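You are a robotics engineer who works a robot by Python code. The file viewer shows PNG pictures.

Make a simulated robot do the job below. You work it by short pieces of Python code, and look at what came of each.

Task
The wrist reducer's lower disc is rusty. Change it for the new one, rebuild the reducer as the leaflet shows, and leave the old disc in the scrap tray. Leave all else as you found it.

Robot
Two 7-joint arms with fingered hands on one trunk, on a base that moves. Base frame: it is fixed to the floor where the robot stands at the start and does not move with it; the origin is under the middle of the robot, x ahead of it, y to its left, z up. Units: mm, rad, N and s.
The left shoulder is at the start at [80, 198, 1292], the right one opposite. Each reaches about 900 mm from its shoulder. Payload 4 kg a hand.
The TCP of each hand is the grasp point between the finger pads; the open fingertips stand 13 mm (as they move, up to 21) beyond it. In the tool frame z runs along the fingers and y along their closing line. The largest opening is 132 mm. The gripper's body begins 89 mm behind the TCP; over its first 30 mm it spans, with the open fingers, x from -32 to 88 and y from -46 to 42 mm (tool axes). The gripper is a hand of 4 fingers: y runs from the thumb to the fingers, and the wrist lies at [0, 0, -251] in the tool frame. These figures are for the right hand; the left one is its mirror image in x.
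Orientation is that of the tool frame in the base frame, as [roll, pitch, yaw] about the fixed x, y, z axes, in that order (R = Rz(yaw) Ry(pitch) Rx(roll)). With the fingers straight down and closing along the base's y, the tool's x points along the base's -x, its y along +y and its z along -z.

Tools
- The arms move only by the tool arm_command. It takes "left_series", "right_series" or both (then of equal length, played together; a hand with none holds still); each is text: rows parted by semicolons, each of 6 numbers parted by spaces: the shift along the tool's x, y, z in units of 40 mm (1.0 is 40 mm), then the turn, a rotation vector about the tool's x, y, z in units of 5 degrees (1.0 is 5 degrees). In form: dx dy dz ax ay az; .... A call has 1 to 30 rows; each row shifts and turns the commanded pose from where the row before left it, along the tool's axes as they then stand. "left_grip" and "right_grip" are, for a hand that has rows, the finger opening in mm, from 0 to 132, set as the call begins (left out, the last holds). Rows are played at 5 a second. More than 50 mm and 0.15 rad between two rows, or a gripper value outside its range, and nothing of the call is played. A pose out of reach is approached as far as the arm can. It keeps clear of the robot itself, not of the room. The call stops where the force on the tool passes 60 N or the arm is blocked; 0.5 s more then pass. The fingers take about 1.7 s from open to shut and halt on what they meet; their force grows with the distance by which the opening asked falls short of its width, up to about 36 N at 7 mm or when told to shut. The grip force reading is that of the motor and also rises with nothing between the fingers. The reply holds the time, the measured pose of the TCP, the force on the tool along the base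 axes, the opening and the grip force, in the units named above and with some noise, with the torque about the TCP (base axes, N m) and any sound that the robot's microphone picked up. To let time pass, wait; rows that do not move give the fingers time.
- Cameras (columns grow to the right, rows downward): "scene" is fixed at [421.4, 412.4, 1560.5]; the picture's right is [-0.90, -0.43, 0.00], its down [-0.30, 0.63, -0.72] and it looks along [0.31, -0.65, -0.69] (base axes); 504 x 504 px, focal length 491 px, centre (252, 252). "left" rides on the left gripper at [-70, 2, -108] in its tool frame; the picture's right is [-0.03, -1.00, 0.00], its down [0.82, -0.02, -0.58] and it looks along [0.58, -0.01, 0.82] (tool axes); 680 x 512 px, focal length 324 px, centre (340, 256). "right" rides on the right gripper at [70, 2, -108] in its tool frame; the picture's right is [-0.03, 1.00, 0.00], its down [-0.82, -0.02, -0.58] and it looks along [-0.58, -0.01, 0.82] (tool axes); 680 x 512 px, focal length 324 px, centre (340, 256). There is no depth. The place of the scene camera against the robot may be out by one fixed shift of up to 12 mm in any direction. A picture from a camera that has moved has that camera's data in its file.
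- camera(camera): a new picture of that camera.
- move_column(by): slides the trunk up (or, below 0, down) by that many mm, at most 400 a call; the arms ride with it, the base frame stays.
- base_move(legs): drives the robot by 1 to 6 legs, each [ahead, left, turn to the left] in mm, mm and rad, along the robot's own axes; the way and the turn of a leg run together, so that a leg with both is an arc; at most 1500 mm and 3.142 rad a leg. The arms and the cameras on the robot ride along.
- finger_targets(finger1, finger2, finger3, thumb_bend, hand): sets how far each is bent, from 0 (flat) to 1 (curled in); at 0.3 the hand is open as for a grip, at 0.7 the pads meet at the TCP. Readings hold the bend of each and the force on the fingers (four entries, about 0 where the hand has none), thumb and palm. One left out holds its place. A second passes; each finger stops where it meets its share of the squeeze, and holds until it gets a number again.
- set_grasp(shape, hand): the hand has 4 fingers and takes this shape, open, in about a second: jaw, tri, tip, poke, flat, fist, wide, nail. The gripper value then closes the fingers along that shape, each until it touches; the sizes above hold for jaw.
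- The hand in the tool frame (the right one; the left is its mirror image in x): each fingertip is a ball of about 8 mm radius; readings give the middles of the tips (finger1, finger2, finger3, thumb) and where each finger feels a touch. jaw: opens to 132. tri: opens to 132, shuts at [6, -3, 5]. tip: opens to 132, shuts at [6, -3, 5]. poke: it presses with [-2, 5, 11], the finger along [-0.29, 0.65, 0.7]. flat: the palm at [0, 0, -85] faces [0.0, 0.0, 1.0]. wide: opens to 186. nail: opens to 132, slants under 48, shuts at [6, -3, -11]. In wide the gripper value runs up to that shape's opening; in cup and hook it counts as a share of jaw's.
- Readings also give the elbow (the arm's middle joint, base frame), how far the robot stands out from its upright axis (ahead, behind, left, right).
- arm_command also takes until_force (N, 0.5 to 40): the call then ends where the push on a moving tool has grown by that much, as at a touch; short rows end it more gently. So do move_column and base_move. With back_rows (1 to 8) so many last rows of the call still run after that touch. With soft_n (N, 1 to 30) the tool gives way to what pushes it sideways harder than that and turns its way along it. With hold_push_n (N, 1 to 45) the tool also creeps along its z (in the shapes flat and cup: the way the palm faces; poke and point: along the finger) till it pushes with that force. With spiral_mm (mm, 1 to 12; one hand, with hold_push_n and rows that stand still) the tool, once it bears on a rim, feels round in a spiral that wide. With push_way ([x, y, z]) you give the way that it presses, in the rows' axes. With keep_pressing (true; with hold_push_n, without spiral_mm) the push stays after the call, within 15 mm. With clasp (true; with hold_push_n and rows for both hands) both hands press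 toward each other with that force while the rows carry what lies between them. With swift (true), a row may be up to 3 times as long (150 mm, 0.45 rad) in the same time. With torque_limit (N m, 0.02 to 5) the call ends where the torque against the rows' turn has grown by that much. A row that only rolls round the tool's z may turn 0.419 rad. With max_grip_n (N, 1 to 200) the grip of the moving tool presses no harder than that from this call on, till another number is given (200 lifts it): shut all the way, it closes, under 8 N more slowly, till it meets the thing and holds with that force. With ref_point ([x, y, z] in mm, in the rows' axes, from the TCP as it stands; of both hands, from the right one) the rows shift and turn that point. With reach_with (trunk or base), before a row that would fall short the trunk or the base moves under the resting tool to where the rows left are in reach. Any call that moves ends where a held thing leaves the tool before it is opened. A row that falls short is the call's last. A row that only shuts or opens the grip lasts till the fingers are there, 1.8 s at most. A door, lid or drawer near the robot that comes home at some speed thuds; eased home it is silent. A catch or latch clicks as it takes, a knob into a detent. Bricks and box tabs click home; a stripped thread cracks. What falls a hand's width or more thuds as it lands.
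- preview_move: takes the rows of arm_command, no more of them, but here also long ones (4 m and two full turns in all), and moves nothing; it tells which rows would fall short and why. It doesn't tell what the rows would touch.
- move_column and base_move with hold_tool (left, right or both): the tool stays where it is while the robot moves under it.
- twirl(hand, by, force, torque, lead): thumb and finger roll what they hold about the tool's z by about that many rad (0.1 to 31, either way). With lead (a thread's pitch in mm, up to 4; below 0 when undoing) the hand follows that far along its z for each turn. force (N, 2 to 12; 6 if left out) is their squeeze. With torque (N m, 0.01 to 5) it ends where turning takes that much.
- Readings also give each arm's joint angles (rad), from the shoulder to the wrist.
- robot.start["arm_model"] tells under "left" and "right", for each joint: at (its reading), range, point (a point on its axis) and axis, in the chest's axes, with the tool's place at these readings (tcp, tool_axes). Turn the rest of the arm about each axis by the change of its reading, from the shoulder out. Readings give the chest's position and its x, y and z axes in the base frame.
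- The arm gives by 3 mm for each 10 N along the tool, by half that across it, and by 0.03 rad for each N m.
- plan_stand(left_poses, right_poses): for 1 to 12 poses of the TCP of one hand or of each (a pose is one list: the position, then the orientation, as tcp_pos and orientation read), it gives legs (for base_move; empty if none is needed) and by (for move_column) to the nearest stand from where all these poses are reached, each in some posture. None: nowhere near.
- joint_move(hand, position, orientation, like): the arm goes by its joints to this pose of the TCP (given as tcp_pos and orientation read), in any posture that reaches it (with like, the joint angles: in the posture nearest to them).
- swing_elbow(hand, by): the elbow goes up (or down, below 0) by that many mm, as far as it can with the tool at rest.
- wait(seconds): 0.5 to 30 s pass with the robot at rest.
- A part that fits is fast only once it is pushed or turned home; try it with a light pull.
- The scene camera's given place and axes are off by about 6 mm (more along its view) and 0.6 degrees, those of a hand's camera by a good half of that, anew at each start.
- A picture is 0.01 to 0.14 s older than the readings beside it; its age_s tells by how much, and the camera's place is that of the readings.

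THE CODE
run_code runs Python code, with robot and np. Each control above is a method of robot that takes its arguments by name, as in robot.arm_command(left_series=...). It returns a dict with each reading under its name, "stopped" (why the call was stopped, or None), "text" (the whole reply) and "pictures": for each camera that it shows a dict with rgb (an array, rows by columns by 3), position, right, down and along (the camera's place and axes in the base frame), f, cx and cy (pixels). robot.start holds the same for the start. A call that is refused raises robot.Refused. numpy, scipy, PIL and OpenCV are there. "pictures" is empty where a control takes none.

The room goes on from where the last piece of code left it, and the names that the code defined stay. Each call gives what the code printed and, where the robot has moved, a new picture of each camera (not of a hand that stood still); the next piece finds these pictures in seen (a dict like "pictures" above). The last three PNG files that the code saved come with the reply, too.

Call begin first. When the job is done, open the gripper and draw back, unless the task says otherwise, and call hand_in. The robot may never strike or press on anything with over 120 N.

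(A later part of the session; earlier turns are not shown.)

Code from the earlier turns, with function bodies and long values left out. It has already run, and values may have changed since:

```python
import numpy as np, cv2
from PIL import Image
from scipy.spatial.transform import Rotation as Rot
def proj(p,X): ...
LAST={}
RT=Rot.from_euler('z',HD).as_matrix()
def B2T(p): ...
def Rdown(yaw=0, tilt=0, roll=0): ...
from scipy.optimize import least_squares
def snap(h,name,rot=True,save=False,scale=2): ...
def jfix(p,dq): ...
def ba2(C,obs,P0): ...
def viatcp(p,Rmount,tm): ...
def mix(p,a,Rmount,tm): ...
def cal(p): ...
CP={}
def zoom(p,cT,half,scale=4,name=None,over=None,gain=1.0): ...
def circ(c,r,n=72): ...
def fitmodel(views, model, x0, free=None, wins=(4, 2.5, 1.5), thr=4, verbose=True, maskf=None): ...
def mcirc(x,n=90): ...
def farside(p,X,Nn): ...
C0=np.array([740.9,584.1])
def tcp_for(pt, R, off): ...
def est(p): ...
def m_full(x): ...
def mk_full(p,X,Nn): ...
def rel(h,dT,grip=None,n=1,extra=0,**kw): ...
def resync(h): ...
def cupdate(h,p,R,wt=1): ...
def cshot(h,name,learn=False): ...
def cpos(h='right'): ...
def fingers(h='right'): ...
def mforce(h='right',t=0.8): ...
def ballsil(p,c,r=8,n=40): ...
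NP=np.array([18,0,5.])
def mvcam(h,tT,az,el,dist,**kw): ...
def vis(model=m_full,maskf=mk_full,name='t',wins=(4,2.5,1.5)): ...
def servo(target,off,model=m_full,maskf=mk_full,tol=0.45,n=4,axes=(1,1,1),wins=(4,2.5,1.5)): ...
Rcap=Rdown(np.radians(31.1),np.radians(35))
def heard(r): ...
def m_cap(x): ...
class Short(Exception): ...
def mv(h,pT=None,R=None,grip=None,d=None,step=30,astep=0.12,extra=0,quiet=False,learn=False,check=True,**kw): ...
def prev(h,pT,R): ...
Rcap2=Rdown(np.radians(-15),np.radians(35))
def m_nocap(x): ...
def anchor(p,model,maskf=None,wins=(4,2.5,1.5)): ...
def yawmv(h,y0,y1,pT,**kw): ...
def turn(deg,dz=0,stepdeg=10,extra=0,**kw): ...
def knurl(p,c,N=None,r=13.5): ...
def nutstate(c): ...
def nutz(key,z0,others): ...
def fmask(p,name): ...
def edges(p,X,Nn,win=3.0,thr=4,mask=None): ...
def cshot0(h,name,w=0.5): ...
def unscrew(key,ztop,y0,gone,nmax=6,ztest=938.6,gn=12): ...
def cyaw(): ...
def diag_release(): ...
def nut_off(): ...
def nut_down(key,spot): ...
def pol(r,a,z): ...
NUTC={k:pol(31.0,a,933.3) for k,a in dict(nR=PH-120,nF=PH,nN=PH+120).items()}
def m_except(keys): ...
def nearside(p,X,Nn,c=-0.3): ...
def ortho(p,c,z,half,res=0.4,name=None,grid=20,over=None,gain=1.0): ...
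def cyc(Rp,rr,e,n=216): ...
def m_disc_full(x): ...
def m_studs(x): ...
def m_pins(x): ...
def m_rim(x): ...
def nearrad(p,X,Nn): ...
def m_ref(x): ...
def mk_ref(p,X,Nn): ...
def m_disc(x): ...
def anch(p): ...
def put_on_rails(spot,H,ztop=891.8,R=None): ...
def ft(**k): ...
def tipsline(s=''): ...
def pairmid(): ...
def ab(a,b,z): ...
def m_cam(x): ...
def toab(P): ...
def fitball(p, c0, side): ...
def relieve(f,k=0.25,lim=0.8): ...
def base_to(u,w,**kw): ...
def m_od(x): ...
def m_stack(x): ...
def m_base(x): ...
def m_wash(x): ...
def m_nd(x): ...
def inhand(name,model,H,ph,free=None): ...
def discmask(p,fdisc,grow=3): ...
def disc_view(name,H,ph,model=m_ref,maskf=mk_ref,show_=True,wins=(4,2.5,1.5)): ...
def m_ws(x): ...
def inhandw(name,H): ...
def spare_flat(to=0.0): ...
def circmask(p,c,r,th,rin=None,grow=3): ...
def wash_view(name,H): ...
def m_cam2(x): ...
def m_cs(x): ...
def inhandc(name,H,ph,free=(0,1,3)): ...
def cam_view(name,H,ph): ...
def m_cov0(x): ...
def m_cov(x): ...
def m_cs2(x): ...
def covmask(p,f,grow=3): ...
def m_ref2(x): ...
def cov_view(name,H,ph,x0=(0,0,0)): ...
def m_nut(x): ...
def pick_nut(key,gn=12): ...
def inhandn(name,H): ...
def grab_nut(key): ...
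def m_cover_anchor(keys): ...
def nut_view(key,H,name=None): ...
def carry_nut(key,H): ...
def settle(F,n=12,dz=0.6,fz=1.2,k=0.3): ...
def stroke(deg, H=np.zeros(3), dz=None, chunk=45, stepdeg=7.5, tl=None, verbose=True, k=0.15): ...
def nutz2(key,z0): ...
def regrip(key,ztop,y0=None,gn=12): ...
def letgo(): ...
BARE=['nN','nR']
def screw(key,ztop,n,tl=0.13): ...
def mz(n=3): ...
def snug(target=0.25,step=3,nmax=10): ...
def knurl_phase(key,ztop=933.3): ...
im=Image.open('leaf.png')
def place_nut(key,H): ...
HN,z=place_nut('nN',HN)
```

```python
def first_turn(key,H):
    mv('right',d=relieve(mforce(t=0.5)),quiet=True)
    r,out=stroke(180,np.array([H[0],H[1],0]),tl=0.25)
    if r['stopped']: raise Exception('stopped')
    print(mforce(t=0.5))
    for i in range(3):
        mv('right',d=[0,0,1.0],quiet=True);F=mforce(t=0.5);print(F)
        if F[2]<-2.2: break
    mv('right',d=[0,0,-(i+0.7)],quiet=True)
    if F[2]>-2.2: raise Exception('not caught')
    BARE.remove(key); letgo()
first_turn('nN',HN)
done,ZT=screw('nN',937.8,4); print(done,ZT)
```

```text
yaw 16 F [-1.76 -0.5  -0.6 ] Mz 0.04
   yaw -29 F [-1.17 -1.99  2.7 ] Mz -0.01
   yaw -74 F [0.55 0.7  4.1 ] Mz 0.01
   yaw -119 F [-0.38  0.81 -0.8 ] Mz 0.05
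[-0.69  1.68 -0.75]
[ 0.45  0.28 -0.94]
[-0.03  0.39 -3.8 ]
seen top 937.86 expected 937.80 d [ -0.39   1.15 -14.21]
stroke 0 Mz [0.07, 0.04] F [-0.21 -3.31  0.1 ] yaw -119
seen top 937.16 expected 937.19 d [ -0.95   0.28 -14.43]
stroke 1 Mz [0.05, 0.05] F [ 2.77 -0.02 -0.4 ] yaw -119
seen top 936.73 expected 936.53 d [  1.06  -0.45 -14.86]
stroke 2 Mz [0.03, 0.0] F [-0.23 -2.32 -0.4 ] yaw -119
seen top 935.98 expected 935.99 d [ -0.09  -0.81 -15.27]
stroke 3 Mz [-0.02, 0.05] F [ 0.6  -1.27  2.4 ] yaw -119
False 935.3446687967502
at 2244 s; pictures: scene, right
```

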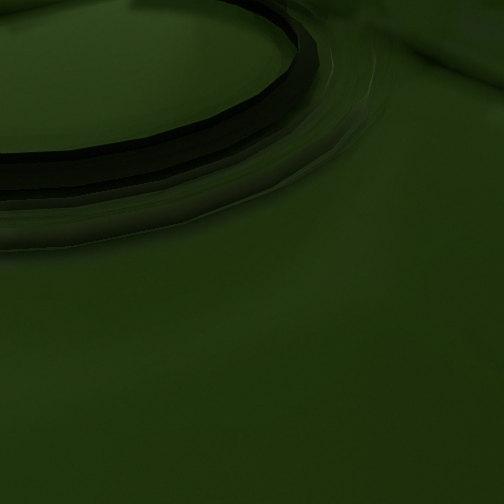

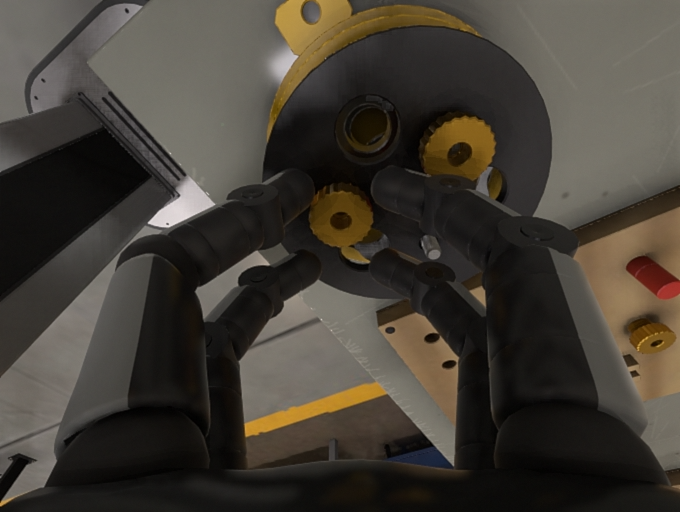

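```python
done,ZT=screw('nN',ZT,3); print(done,ZT)
def finish(key,ZT):
    regrip(key,ZT,gn=20)
    F=mforce(t=0.5); mv('right',d=relieve(F),quiet=True)
    tot=0
    for i in range(11):
        r=turn(-10,-0.03,stepdeg=3.4);tot+=10; m=mz(2);F=B2T(LAST['right_mean force']); print('  turned',tot,'Mz %.3f'%m,F)
        if m>0.21: break
        if np.hypot(*F[:2])>2: mv('right',d=relieve(F,0.15),quiet=True)
    fingers()
if not done: finish('nN',ZT)
```

```text
seen top 935.38 expected 935.34 d [ -0.15   1.04 -13.5 ]
stroke 0 Mz [0.02, 0.01] F [-1.65 -1.66  0.3 ] yaw -119
seen top 934.85 expected 934.72 d [ -0.2   -1.09 -15.48]
stroke 1 Mz [0.0, 0.03] F [ 1.08  2.17 -0.2 ] yaw -119
seen top 934.14 expected 934.15 d [  0.23   0.47 -15.98]
stroke 2 Mz [0.02, 0.03] F [ 0.21 -0.45 -0.3 ] yaw -119
False 933.5018315173608
seen top 933.43 expected 933.50 d [  0.3    0.12 -17.98]
  turned 10 Mz 0.010 [ 0.78  1.01 -0.03]
  turned 20 Mz 0.055 [-1.32  0.91 -0.38]
  turned 30 Mz 0.040 [-1.72  1.41 -0.06]
  turned 40 Mz 0.110 [-1.33 -2.56 -0.27]
  turned 50 Mz 0.100 [1.62 0.15 0.03]
  turned 60 Mz 0.160 [1.9  0.12 0.16]
  turned 70 Mz 0.115 [ 0.49 -0.97 -0.13]
  turned 80 Mz 0.120 [ 4.78  2.62 -0.01]
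  turned 90 Mz 0.085 [ 4.64  2.31 -0.1 ]
  turned 100 Mz 0.045 [ 3.62  1.7  -0.07]
  turned 110 Mz 0.025 [2.62 1.17 0.31]
  w 0.3 gf 20.0 ff [0.0, 0.0, 0.1, 0.0, 0.0, 0.0] tips [[18.1, 7.8, 4.7], [-17.6, 3.7, 5.5], [-18.1, -1.2, 2.2], [19.5, 1.5, 2.7]]
at 2341 s; pictures: scene, right
```

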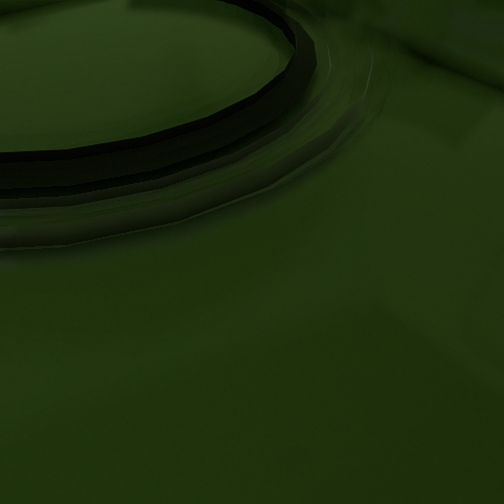

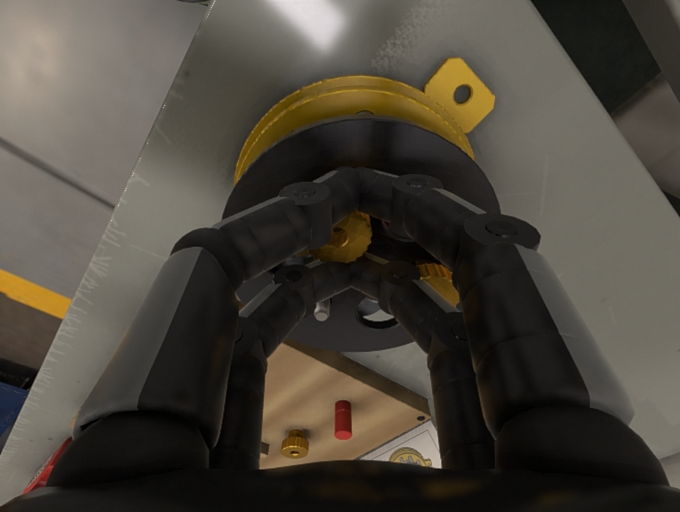

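```python
mv('right',d=relieve(mforce(t=0.5)),quiet=True)
letgo()
yawmv('right',cyaw(),61.1,[*NUTC['nN'][:2],948.5],astep=0.14)
q1,f1=knurl_phase('nN')
regrip('nN',933.3,gn=20); fingers()
F=mforce(t=0.5); print(F); mv('right',d=relieve(F),quiet=True)
turn(-3,0,stepdeg=3)
snug(0.21,3.5,5); fingers()
letgo()
yawmv('right',cyaw(),61.1,[*NUTC['nN'][:2],948.5],astep=0.14)
q2,f2=knurl_phase('nN')
Image.fromarray(np.hstack([ortho(q,f[:3],933.3,18,0.07,grid=0,gain=1.5) for q,f in((q1,f1),(q2,f2))])).save('a.png')
```

```text
top 933.35 teeth 24 amp 0.18 phase -0.7
seen top 933.36 expected 933.30 d [ -0.14   0.76 -17.55]
  w 0.0 gf 14.2 ff [0.1, 0.1, 0.1, 0.0, 0.1, 0.0] tips [[18.4, 6.5, 5.5], [-18.6, 6.0, 3.5], [-18.9, -5.1, 4.6], [19.6, -5.2, 4.0]]
[-1.34  1.36 -0.5 ]
  yaw 54.6 Mz 0.065 [-0.78  1.52  0.23]
  yaw 51.1 Mz 0.125 [-0.88  0.33  0.07]
  yaw 47.6 Mz 0.115 [-1.3   2.2   0.07]
  yaw 44.1 Mz 0.140 [-1.97  2.11  0.08]
  yaw 40.6 Mz 0.185 [-0.31  3.6   0.26]
  w 0.0 gf 19.5 ff [0.1, 0.0, 0.1, 0.0, 0.0, 0.0] tips [[18.4, 5.4, 3.5], [-18.6, 6.0, 3.5], [-18.8, -3.5, 3.5], [19.7, -2.2, 3.0]]
top 933.23 teeth 24 amp 0.19 phase -1.5
at 2369 s; pictures: scene, right, a.png
```

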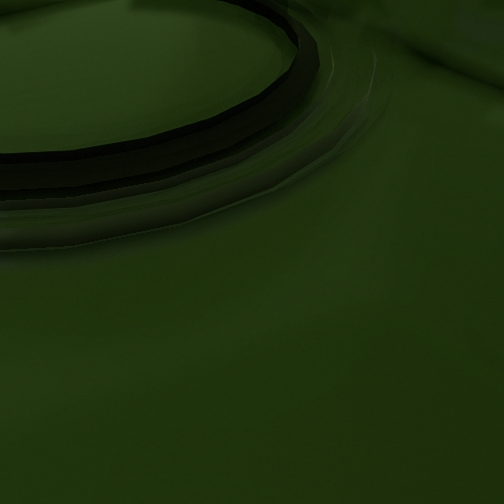

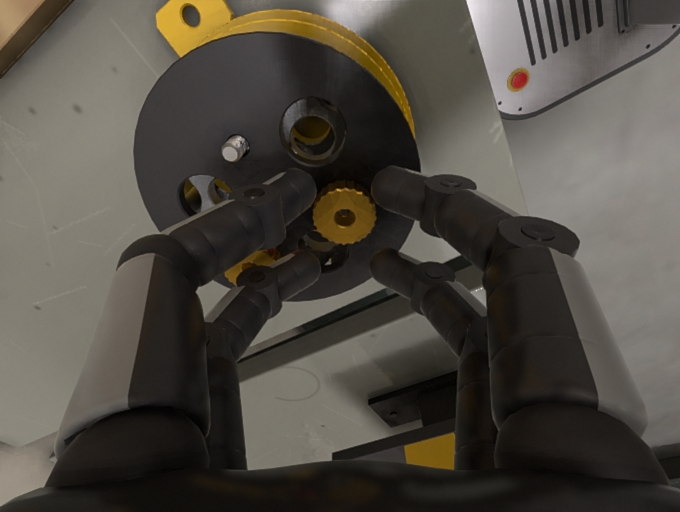

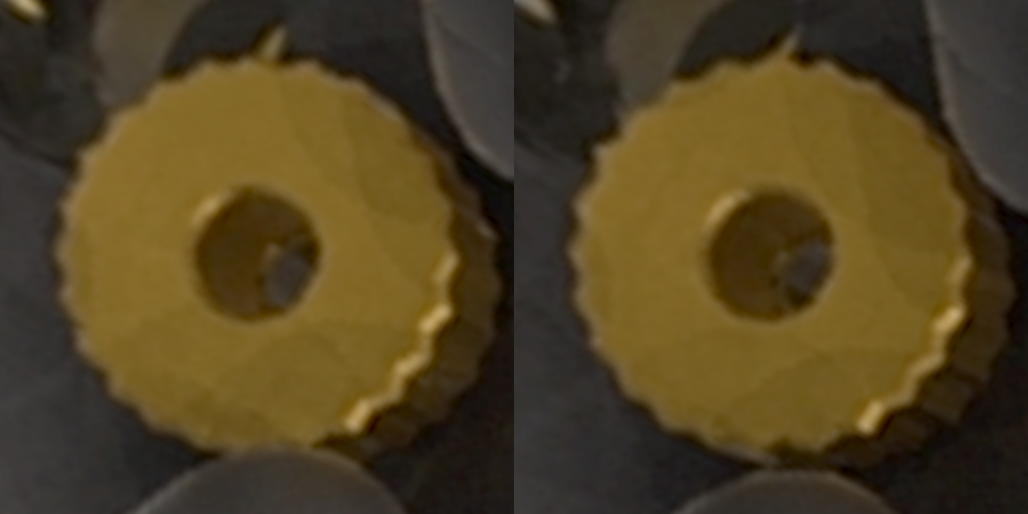

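```python
mv('right',d=[0,0,28],step=10,quiet=True)
pick_nut('nR'); fingers()
HN=grab_nut('nR')
```

```text
fit [861.85 349.77 890.3    4.38] n [88] of 90 med|r| 0.32
d [ -1.91  -1.68 -25.05]
fit [861.61 350.74 890.3    4.38] n [90] of 90 med|r| 0.20
d [ 0.58 -0.03  0.87]
  w 21.4 gf 0.0 ff [0.1, 0.1, 0.0, 0.0, 0.1, 0.1] tips [[17.1, 18.8, 4.8], [-18.6, 18.3, 4.9], [-17.6, -19.3, 5.1], [18.5, -19.0, 4.9]]
  w 0.0 gf 8.6 ff [0.0, 0.1, 0.0, 0.1, 0.1, 0.1] tips [[18.2, 7.2, 4.8], [-18.2, 6.2, 4.8], [-18.1, -5.5, 4.7], [18.5, -5.2, 5.5]]
[-0.07 -0.39 -0.38]
H [ 0.24 -0.75  0.7 ]
  w 0.0 gf 8.2 ff [0.0, 0.0, 0.0, 0.1, 0.1, 0.1] tips [[18.2, 7.2, 4.8], [-18.2, 6.2, 4.8], [-18.1, -5.5, 4.7], [18.5, -5.2, 5.5]]
H [ 0.25 -0.73  0.7 ]
at 2384 s; pictures: scene, right, b.png, a.png
```

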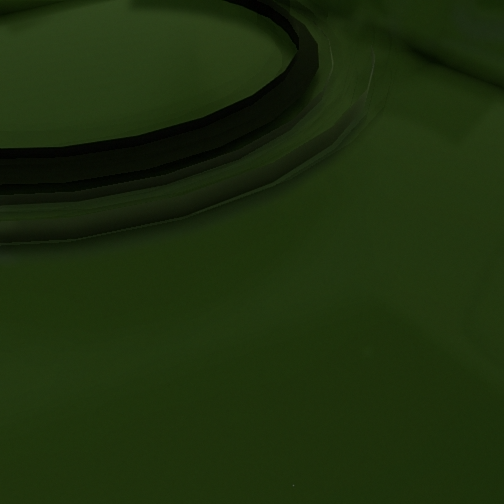

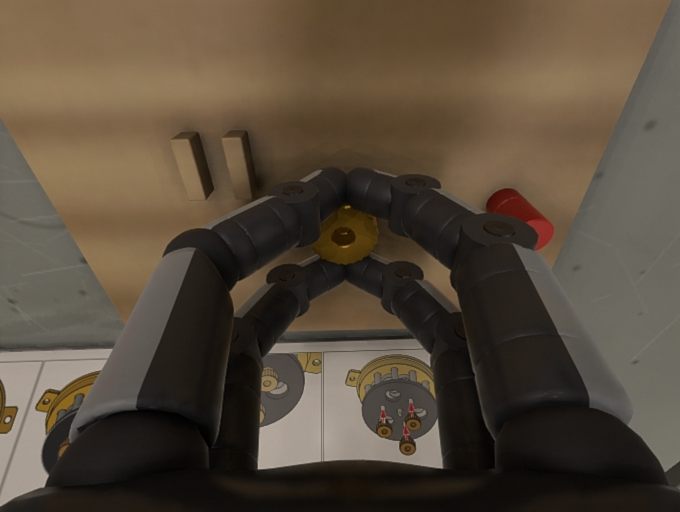

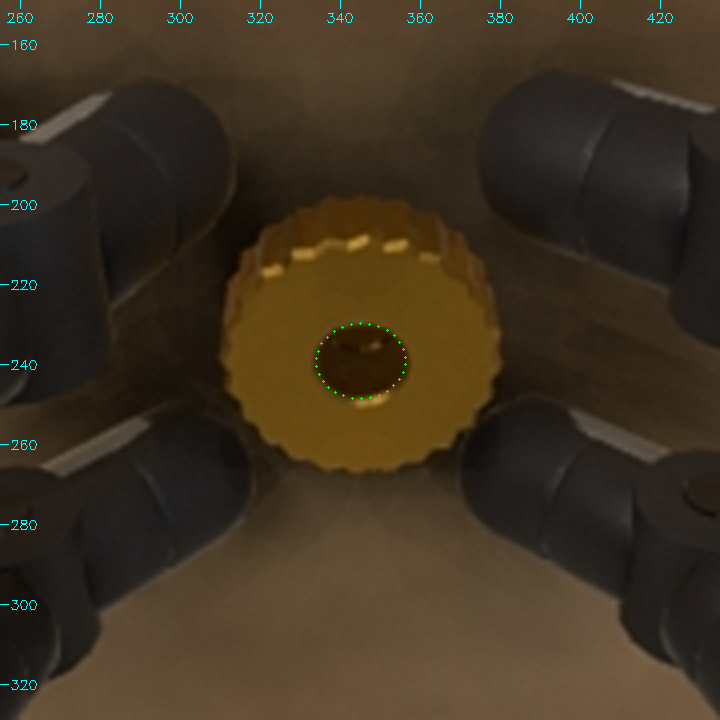

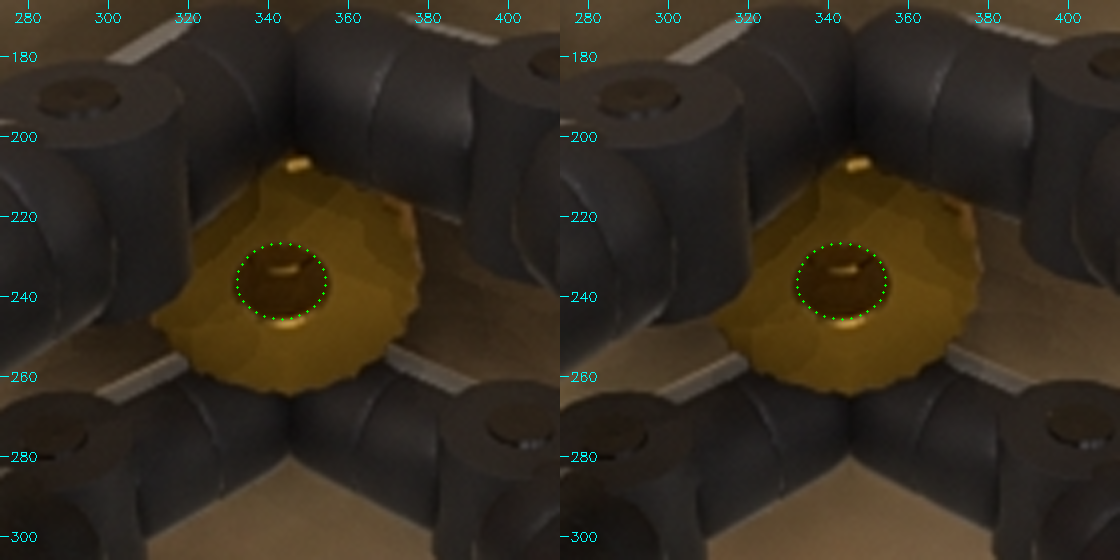

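```python
mv('right',d=[0,0,70],step=8,quiet=True)
mv('right',[*NUTC['nR'][:2],968],step=12,quiet=True)
Rk=Rdown(np.radians(181.1))
yawmv('right',0,181.1,tcp_for([*NUTC['nR'][:2],968],Rk,HN),step=12,astep=0.1)
mv('right',tcp_for([*NUTC['nR'][:2],950.5],Rk,HN),Rk,step=5); fingers()
print(cyaw())
HN,z=place_nut('nR',HN)
```

```text
right T=[741.32 553.81 950.6 ] yaw=-179.2 zax=[-0.002, 0.003, -1.0] F=[-0.6 -0.1 -0.1] M=[-0.02  0.    0.03] w=0.0 gf=8.3 stop=None
  w 0.0 gf 8.3 ff [0.0, 0.0, 0.0, 0.0, 0.1, 0.0] tips [[18.2, 7.2, 4.8], [-18.2, 6.2, 4.8], [-18.1, -5.5, 4.7], [18.4, -4.7, 4.9]]
181.1
H [ 0.05 -0.54  0.7 ]
fit [-0.76  0.78  0.08] n [71] of 224 med|r| 0.16
nut true [742.44 554.11 951.13] rel [0.84 1.  ]
H [ 0.05 -0.58  0.7 ]
fit [ 0.44 -0.83 -0.48] n [69] of 224 med|r| 0.25
nut true [741.72 552.57 950.47] rel [ 0.12 -0.53]
H [ 0.05 -0.59  0.7 ]
fit [ 0.43 -0.83 -0.47] n [70] of 224 med|r| 0.25
nut true [741.73 552.59 950.47] rel [ 0.13 -0.52]
  STOP: stopped in row 15 (right hand): the force on the tool changed by as much as was asked; the commanded pose now 
right T=[741.21 552.87 939.5 ] yaw=-179.2 zax=[-0.0, 0.003, -1.0] F=[ 1.5  0.6 -2.5] M=[ 0.    0.01 -0.02] w=0.0 gf=12.0 stop=None
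[ 1.51  0.34 -1.36]
  [ 0.73 -1.28 -0.72] [741.23 552.12 939.63]
  [-0.25 -1.14 -0.97] [741.45 551.73 939.03]
  [-2.97 -0.7   0.99] [741.38 551.39 938.43]
  [-0.16  0.03  0.92] [740.58 551.18 938.43]
  [ 2.04 -0.22  1.4 ] [740.53 551.19 937.83]
H [ 0.06 -0.26  0.7 ]
fit [-0.66 -0.22 -0.01] n [72] of 224 med|r| 0.21
nut true [741.47 552.63 938.46] rel [-0.13 -0.48]
  w 0.0 gf 12.0 ff [0.0, 0.0, 0.0, 0.0, 0.0, 0.1] tips [[18.3, 7.5, 4.7], [-17.9, 6.3, 4.7], [-17.7, -4.7, 5.4], [18.4, -4.7, 4.9]]
at 2412 s; pictures: scene, right, a.png
```

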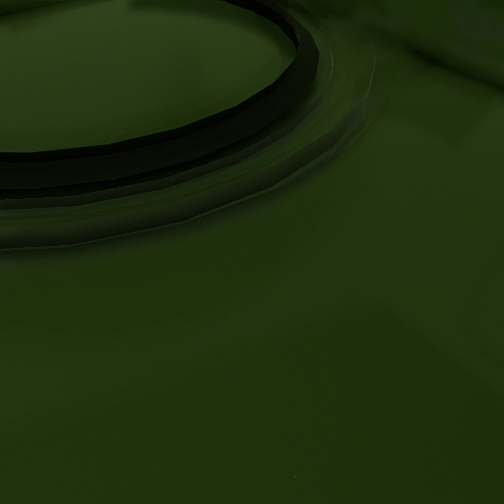

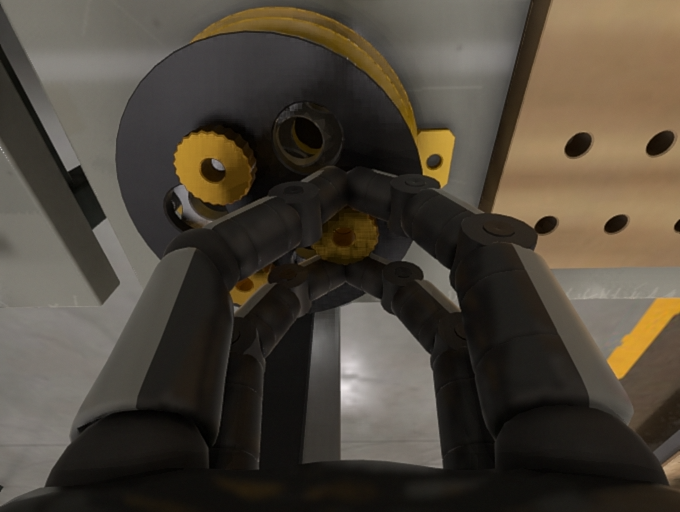

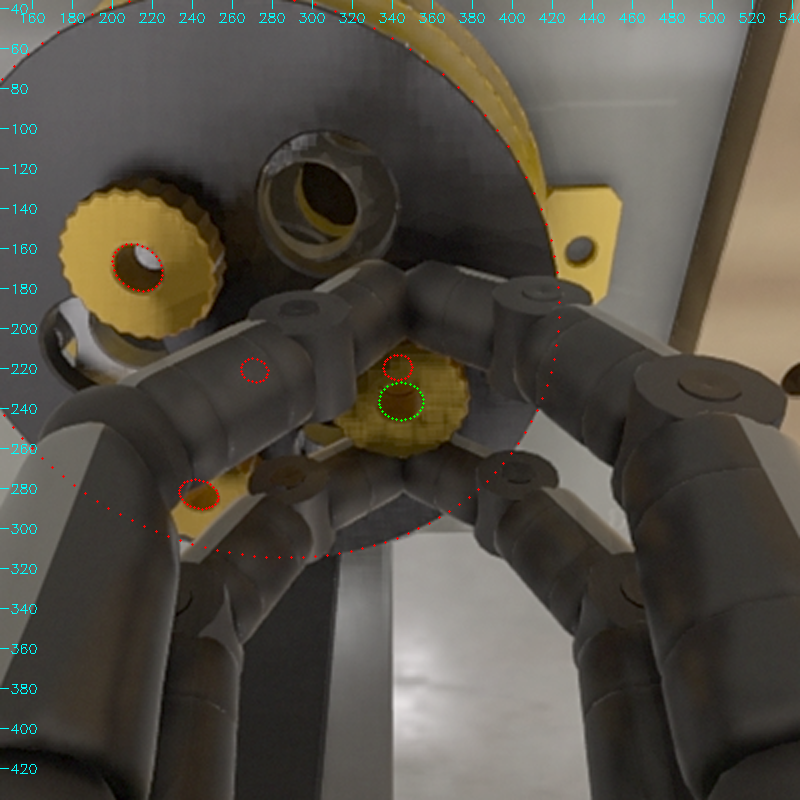

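```python
first_turn('nR',HN)
done,ZT=screw('nR',937.8,4); print(done,ZT)
```

```text
yaw 136 F [-1.2   0.43  2.5 ] Mz 0.04
   yaw 91 F [-1.28  2.71  2.5 ] Mz 0.01
   yaw 46 F [-1.22  1.42  2.3 ] Mz 0.02
   yaw 1 F [3.36 2.02 1.  ] Mz 0.04
[3.08 2.29 0.83]
[ 2.5   1.65 -0.51]
[ 2.65  1.13 -2.51]
seen top 938.31 expected 937.80 d [  0.22   0.03 -13.58]
stroke 0 Mz [0.0, 0.06] F [ 1.28  1.27 -0.6 ] yaw 1
seen top 937.62 expected 937.41 d [ -0.57  -0.01 -14.52]
stroke 1 Mz [0.0, 0.04] F [ 4.44  2.53 -2.8 ] yaw 1
seen top 936.99 expected 936.88 d [  0.25   0.48 -14.45]
stroke 2 Mz [0.03, 0.03] F [ 0.75 -0.64  0.1 ] yaw 1
seen top 936.42 expected 936.30 d [  1.02   0.27 -14.54]
stroke 3 Mz [0.04, 0.02] F [-3.84 -3.35  0.2 ] yaw 1
False 935.7182862869927
at 2498 s; pictures: scene, right
```

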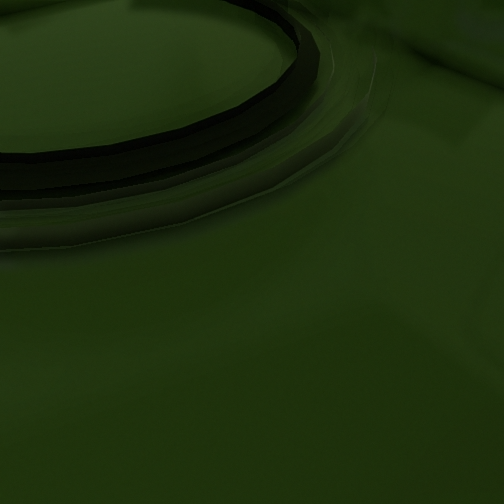

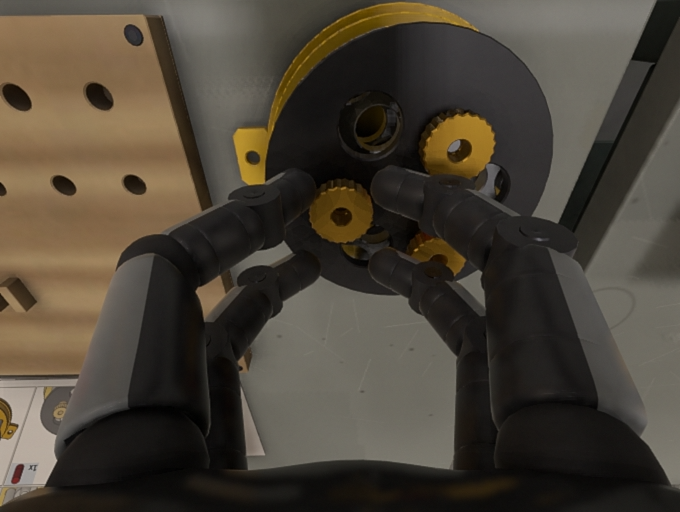

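```python
done,ZT=screw('nR',ZT-0.3,5); print(done,ZT)
print(mz(2),B2T(LAST['right_mean force'])); fingers()
```

```text
seen top 935.90 expected 935.42 d [ -1.27  -0.69 -14.93]
stroke 0 Mz [0.04, 0.03] F [2.48 0.84 0.4 ] yaw 1
seen top 935.11 expected 935.02 d [  0.39  -0.02 -14.8 ]
stroke 1 Mz [0.05, 0.04] F [ 3.02  1.09 -1.9 ] yaw 1
seen top 934.46 expected 934.42 d [  0.41   0.92 -14.35]
stroke 2 Mz [0.02, 0.0] F [-1.73 -1.26  0.2 ] yaw 1
seen top 933.95 expected 933.80 d [ -0.52  -0.68 -14.27]
  STOP: stopped in row 21 (right hand): the torque grew by the amount asked; the commanded pose is now the measured on
stroke 3 Mz [0.08] F [ 0.8  -0.06  0.1 ] yaw 121
True 933.6625014500835
0.08499999999999999 [ 1.74  0.44 -0.02]
  w 0.0 gf 12.2 ff [0.1, 0.0, 0.1, 0.1, 0.1, 0.1] tips [[18.8, 6.4, 5.7], [-17.5, 7.1, 4.6], [-17.8, -4.8, 4.3], [18.3, -3.5, 5.0]]
at 2572 s; pictures: scene, right
```

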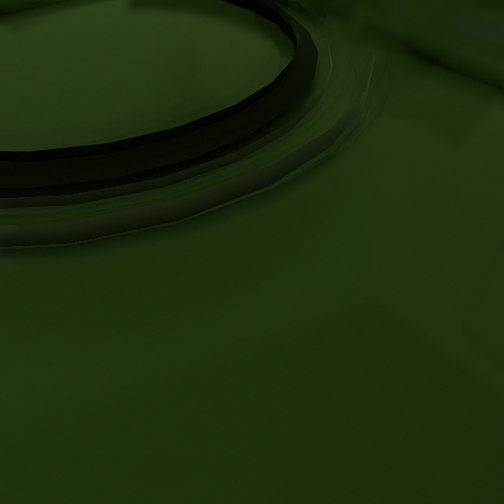

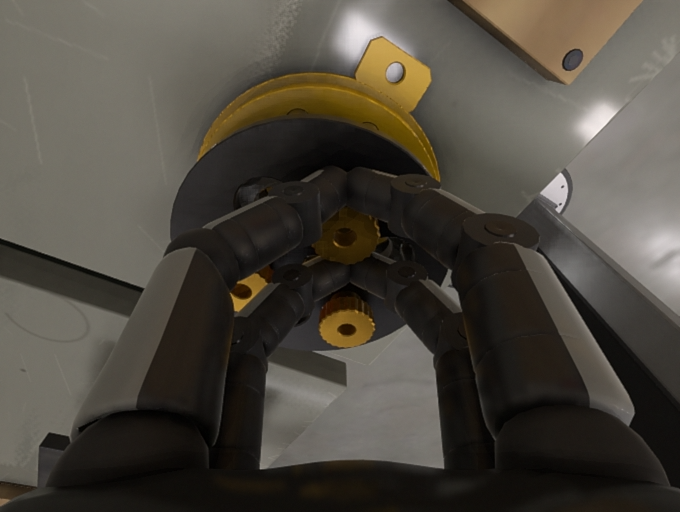

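```python
snug(0.2,4,4)
mv('right',d=relieve(mforce(t=0.5)),quiet=True)
letgo()
yawmv('right',cyaw(),181.1,[*NUTC['nR'][:2],948.5],astep=0.14)
q1,f1=knurl_phase('nR')
regrip('nR',933.3,gn=20); fingers()
F=mforce(t=0.5); print(F); mv('right',d=relieve(F),quiet=True)
turn(-6,0,stepdeg=3)
snug(0.19,3.5,5); fingers()
letgo()
yawmv('right',cyaw(),181.1,[*NUTC['nR'][:2],948.5],astep=0.14)
q2,f2=knurl_phase('nR')
Image.fromarray(np.hstack([ortho(q,f[:3],933.3,18,0.07,grid=0,gain=1.5) for q,f in((q1,f1),(q2,f2))])).save('a.png')
```

```text
yaw 117.1 Mz 0.110 [ 1.51  0.34 -0.12]
  yaw 113.1 Mz 0.160 [ 1.75  0.07 -0.27]
  yaw 109.1 Mz 0.185 [ 1.05  0.1  -0.04]
  yaw 105.1 Mz 0.195 [ 1.28 -0.23  0.36]
top 934.02 teeth 24 amp 0.18 phase -6.8
seen top 933.76 expected 933.30 d [ -0.83   0.   -13.42]
  w 0.0 gf 20.5 ff [24.8, 0.0, 0.0, 0.1, 0.1, 0.0] tips [[17.4, 4.5, 3.8], [-17.6, 3.2, 3.5], [-18.4, -3.2, 2.2], [20.4, -2.5, 2.9]]
[-1.56 -2.4   0.21]
  yaw 171.6 Mz 0.075 [ 3.31 -1.66 -1.55]
  yaw 168.1 Mz 0.095 [ 3.52 -1.64  0.16]
  yaw 164.6 Mz 0.165 [ 3.49 -1.65 -0.64]
  yaw 161.1 Mz 0.185 [ 2.63 -1.14 -0.76]
  yaw 157.6 Mz 0.175 [ 2.8  -0.81 -0.16]
  w 0.0 gf 19.8 ff [0.0, 0.0, 0.0, 0.0, 0.1, 0.0] tips [[17.6, 1.8, 5.0], [-18.1, 5.3, 5.9], [-18.2, -0.3, 3.2], [19.4, -2.9, 2.8]]
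top 933.81 teeth 24 amp 0.21 phase 2.1
at 2606 s; pictures: scene, right, a.png
```

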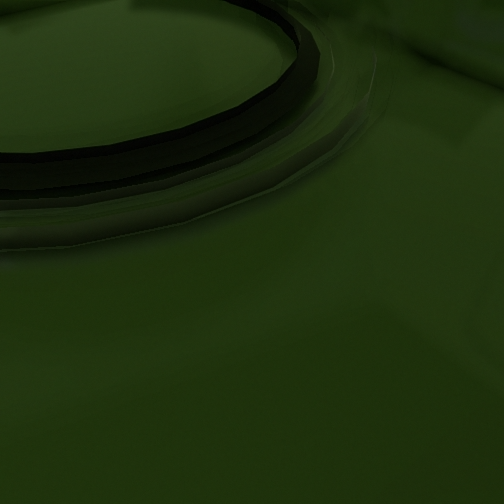

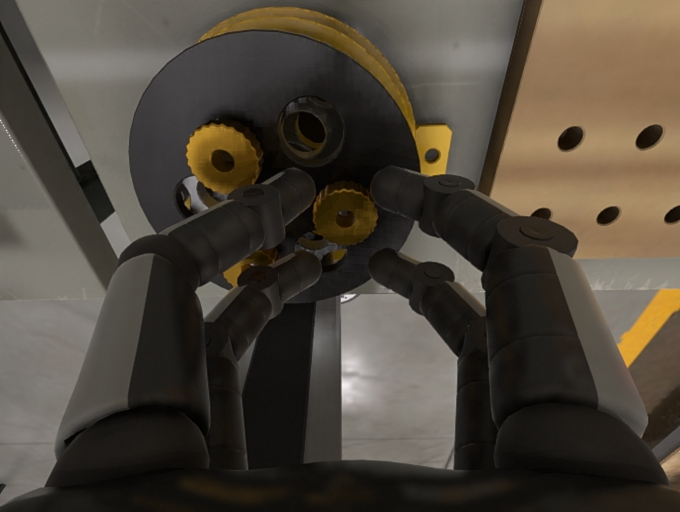

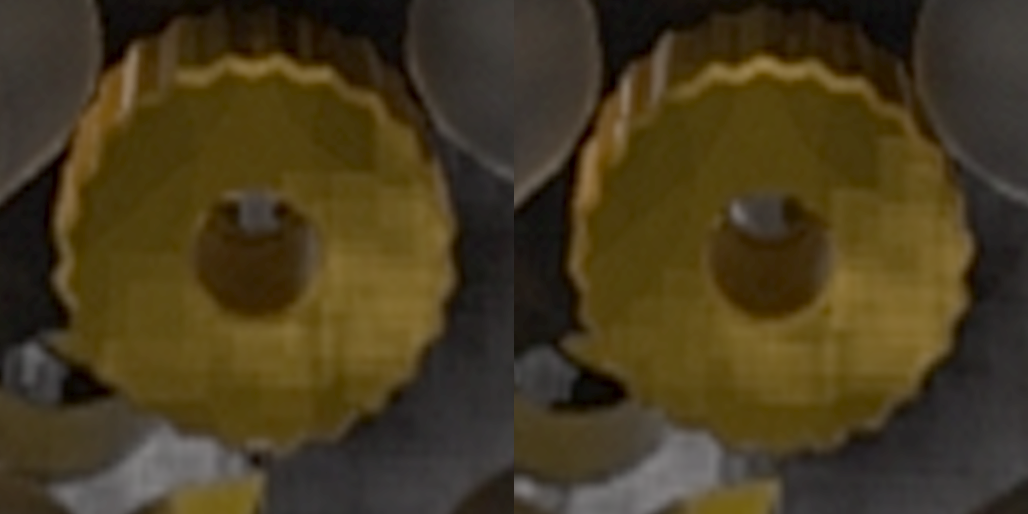

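```python
yawmv('right',cyaw(),1.3,[760,584,975],step=12,astep=0.12,grip=101)
V=[]
for nm,pos,R in (('nv1',[782,584,975],Rdown(np.radians(1.3),np.radians(-20))),('nv2',[680,584,955],Rdown(np.radians(1.3),np.radians(28))),('nv3',[741,640,960],Rdown(np.radians(-88.7),np.radians(22)))):
    if nm=='nv3': mv('right',[700,600,985],Rdown(np.radians(-30),np.radians(15)),step=12,astep=0.1,quiet=True)
    try:
        mv('right',pos,R,step=12,astep=0.1,quiet=True)
    except Short as e: print(nm,e); continue
    V.append(cshot('right',nm,True))
def m_rim(x):
    A,N=m_cover_anchor(list(NUTC))(x);return A,N
Q=[anchor(p,m_rim,mk_full) for p in V]
for k in NUTC:
    f=fitmodel(Q,mcirc,[*NUTC[k],4.38],free=[0,1,2],wins=(3,2,1.5)); print(k,f[:3]-NUTC[k])
Image.fromarray(np.hstack([zoom(q,[*C0,920],110,3,gain=1.5) for q in Q[1:]])).save('a.png')
```

```text
anchor [-0.24 -0.38  0.62]
anchor [ 0.79 -0.23  0.76]
anchor [ 0.43 -0.12  0.19]
fit [741.36 552.87 933.37   4.38] n [90, 90, 90] of 90 med|r| 0.27
nR [-0.24 -0.24  0.07]
fit [767.21 600.22 933.66   4.38] n [74, 90, 90] of 90 med|r| 0.42
nF [-0.18  0.01  0.36]
fit [713.33 598.89 933.54   4.38] n [88, 90, 90] of 90 med|r| 0.32
nN [-0.38 -0.1   0.24]
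at 2622 s; pictures: scene, right, a.png
```

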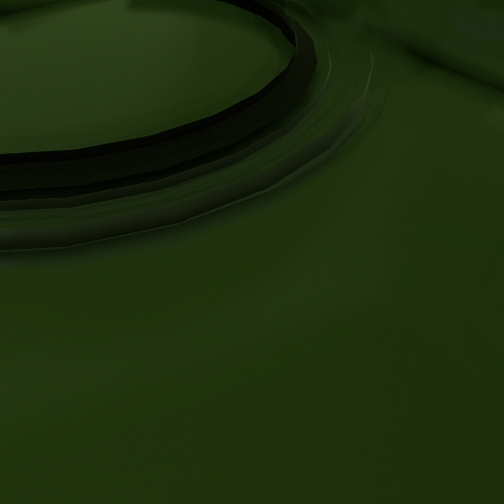

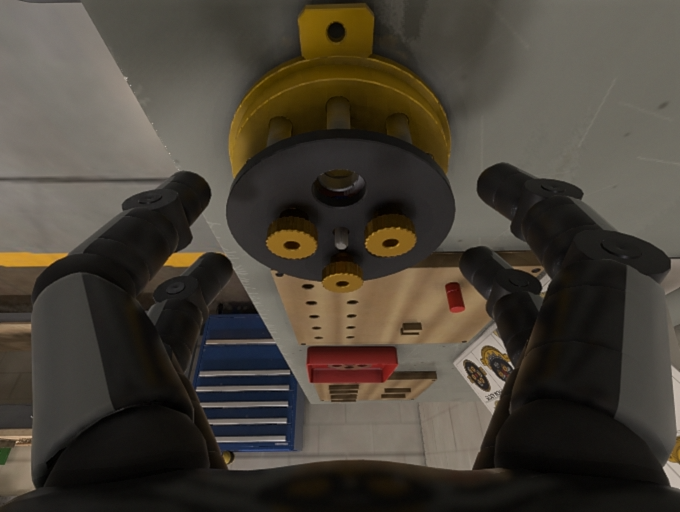

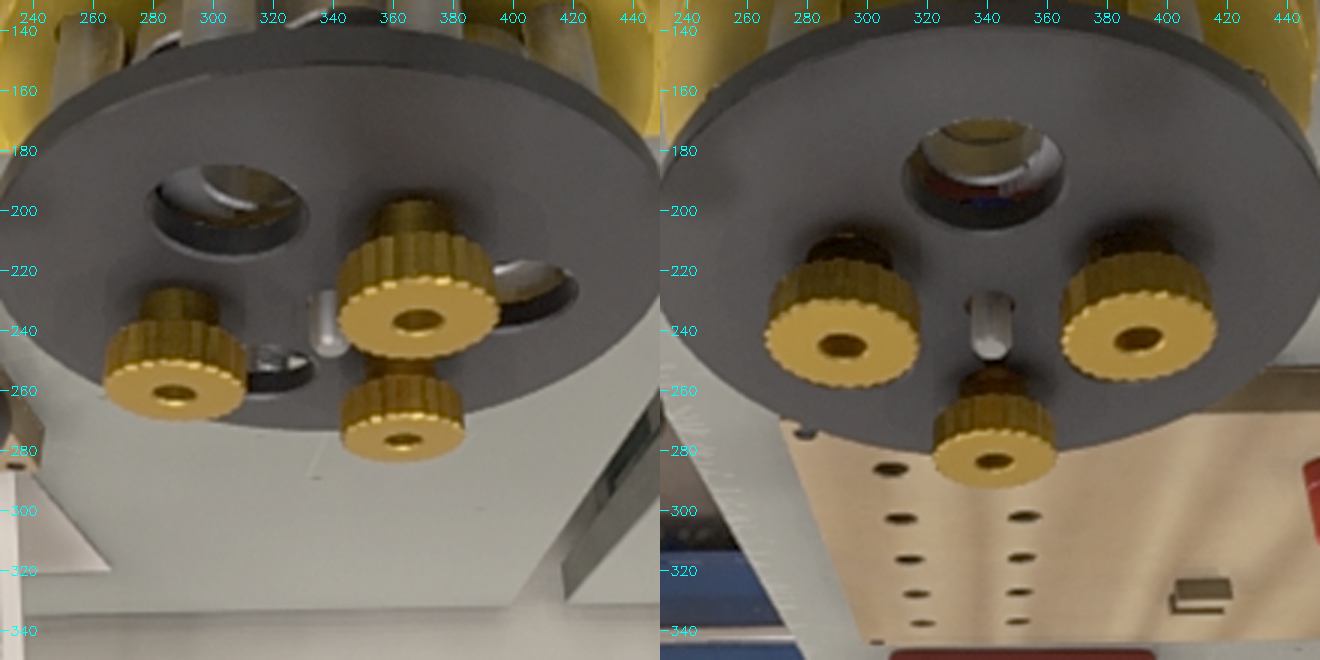

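```python
mv('right',[760,560,990],Rdown(np.radians(-15),np.radians(20)),step=12,astep=0.1,quiet=True,grip=26,max_grip_n=9)
print(RT.T@Rcap2, RT.T@Rcap)
CAP=np.array([863.2,424.7,900.8])
mv('right',tcp_for(CAP+[0,0,70],Rcap2,NP),Rcap2,step=15,astep=0.1,quiet=True)
mv('right',tcp_for(CAP+[0,0,20],Rcap2,NP),Rcap2,step=8)
p=cshot('right','cp0',True)
f=fitmodel([p],mcirc,[*CAP,8.05],free=[0,1],wins=(6,3,1.5))
def m_cap(x): # top centre, tilt about u,w (deg); silhouettes need camera CAMPOS
    Rr=Rot.from_rotvec(np.radians([x[3],x[4],0])).as_matrix();ax=Rr[:,2]
    A,N=mcirc([0,0,0,8.05],36);A=A@Rr.T+x[:3];N=N@Rr.T
    v=CAMPOS-np.array(x[:3]);v-=ax*(v@ax);D=np.linalg.norm(v);v/=D;s=np.cross(ax,v);c=8.05/D;sn=np.sqrt(1-c*c)
    P=[];Nn=[]
    for sg in(-1,1):
        n=v*c+sg*s*sn
        for h in np.linspace(2,28,14): P.append(np.array(x[:3])-ax*h+8.05*n);Nn.append(n)
    for a in np.radians(np.linspace(-65,65,14)):
        n=v*np.cos(a)+s*np.sin(a);P.append(np.array(x[:3])-ax*30.3+8.0*n);Nn.append(n)
    return np.vstack([A,P]),np.vstack([N,Nn])
CAMPOS=p['position']
g=fitmodel([p],m_cap,[*f[:3],0,0],free=[0,1,3,4],wins=(3,2,1.5))
zoom(p,g[:3]-[0,0,12],70,6,'a',over=[(m_cap(g)[0],(0,255,0))],gain=1.4); fingers()
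```

```text
[[-0.79  0.26  0.55]
 [ 0.21  0.97 -0.15]
 [-0.57  0.   -0.82]] [[-0.7  -0.52  0.49]
 [-0.42  0.86  0.3 ]
 [-0.57  0.   -0.82]]
right T=[875.12 421.5  932.9 ] yaw=-14.9 zax=[0.553, -0.15, -0.82] F=[ 0.4  0.6 -0.1] M=[ 0.02 -0.05  0.  ] w=25.5 gf=0.0 stop=None
fit [863.52 424.71 900.8    8.05] n [81] of 90 med|r| 0.40
fit [863.53 424.76 900.8   -0.06   1.42] n [51] of 78 med|r| 0.26
  w 25.5 gf 0.0 ff [0.0, 0.1, 0.1, 0.0, 0.0, 0.1] tips [[18.3, 20.2, 4.8], [-18.7, 20.7, 5.1], [-18.3, -21.2, 4.3], [18.3, -21.3, 6.5]]
at 2630 s; pictures: scene, right, a.png
```

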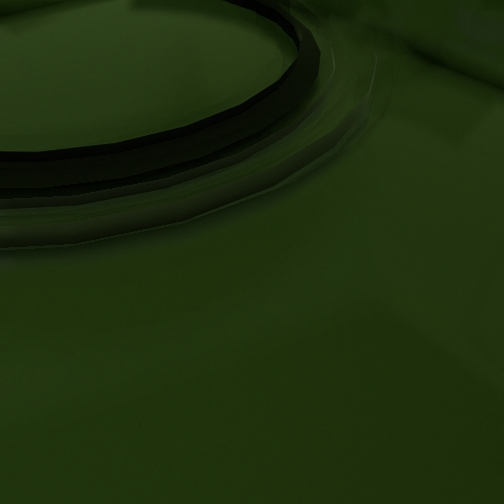

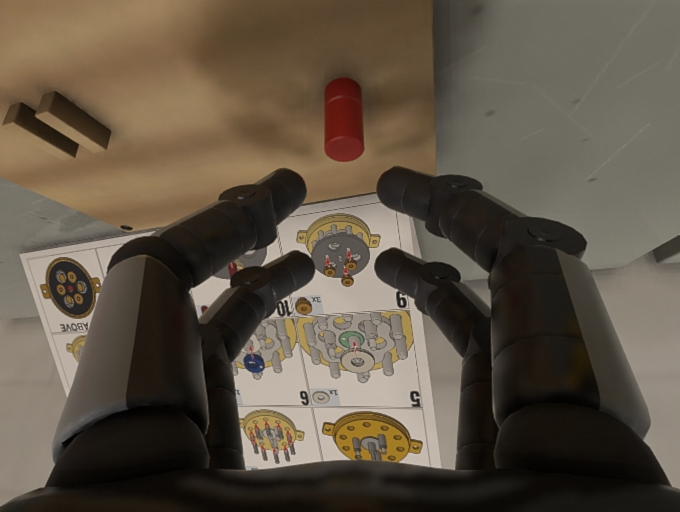

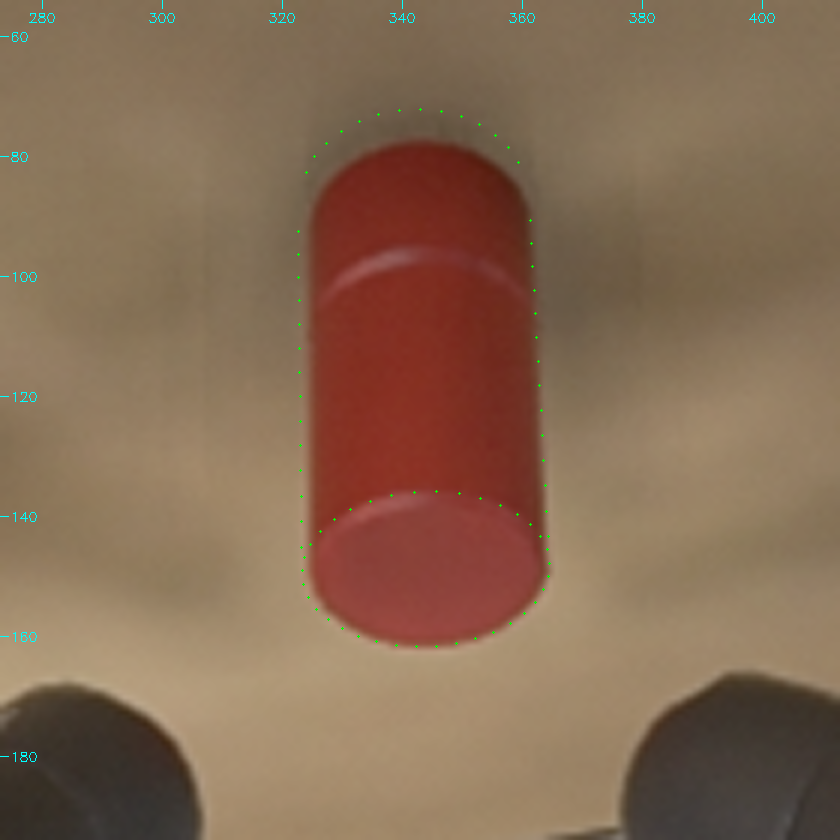

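```python
def cap_pts(x,cam):  # top centre(3), tilts(2), r, L
    r_,L=x[5],x[6]
    Rr=Rot.from_rotvec(np.radians([x[3],x[4],0])).as_matrix();ax=Rr[:,2];c0=np.array(x[:3])
    v=cam-c0;v=v-ax*(v@ax);D=np.linalg.norm(v);v/=D;s=np.cross(ax,v);c=r_/D;sn=np.sqrt(1-c*c)
    P=[];Nn=[]
    for a in np.radians(np.linspace(110,250,16)):
        n=v*np.cos(a)+s*np.sin(a);P.append(c0-ax*0.2+(r_-0.2)*n);Nn.append(n)
    for sg in(-1,1):
        n=v*c+sg*s*sn
        for h in np.linspace(2,L-3,14): P.append(c0-ax*h+r_*n);Nn.append(n)
    for a in np.radians(np.linspace(-65,65,16)):
        n=v*np.cos(a)+s*np.sin(a);P.append(c0-ax*(L-0.2)+(r_-0.2)*n);Nn.append(n)
    return np.array(P),np.array(Nn)
def fitcap(views,x0,free,wins=(6,3,1.5),verbose=True,sel=None):
    x=np.array(x0,float)
    for win in wins:
        E=[]
        for p in views:
            X,Nn=cap_pts(x,p['position']);E.append(edges(p,X,Nn,win,4,sel))
        def res(z):
            y=x.copy();y[free]=z
            return np.concatenate([((proj(p,cap_pts(y,p['position'])[0][i])-e)*n).sum(1) for p,(i,e,n) in zip(views,E) if len(i)])
        s=least_squares(res,x[free],loss='cauchy',f_scale=0.5);x[free]=s.x
    if verbose: print('cap',x,[len(e[0]) for e in E],'med %.2f'%np.median(abs(s.fun)))
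    return x
mv('right',tcp_for(CAP+[25,-5,35],Rdown(np.radians(-60),0),NP),Rdown(np.radians(-60),0),step=8,astep=0.1,quiet=True)
pa=cshot('right','cp1',True)
mv('right',tcp_for(CAP+[-5,5,25],Rdown(np.radians(-70),np.radians(35)),NP),Rdown(np.radians(-70),np.radians(35)),step=8,astep=0.1,quiet=True)
pb=cshot('right','cp2',True)
VV=[CP['cp0'],pa,pb]
g=fitcap(VV,[863.5,424.7,899.5,0,0,7.8,29],[0,1,2,5,6])
Image.fromarray(np.hstack([zoom(q,g[:3]-[0,0,14],55,4,over=[(cap_pts(g,q['position'])[0],(0,255,0))],gain=1.4) for q in VV])).save('a.png')
```

```text
cap [863.74 424.93 901.05   0.     0.     7.79  30.63] [48, 60, 46] med 0.38
at 2637 s; pictures: scene, right, a.png
```

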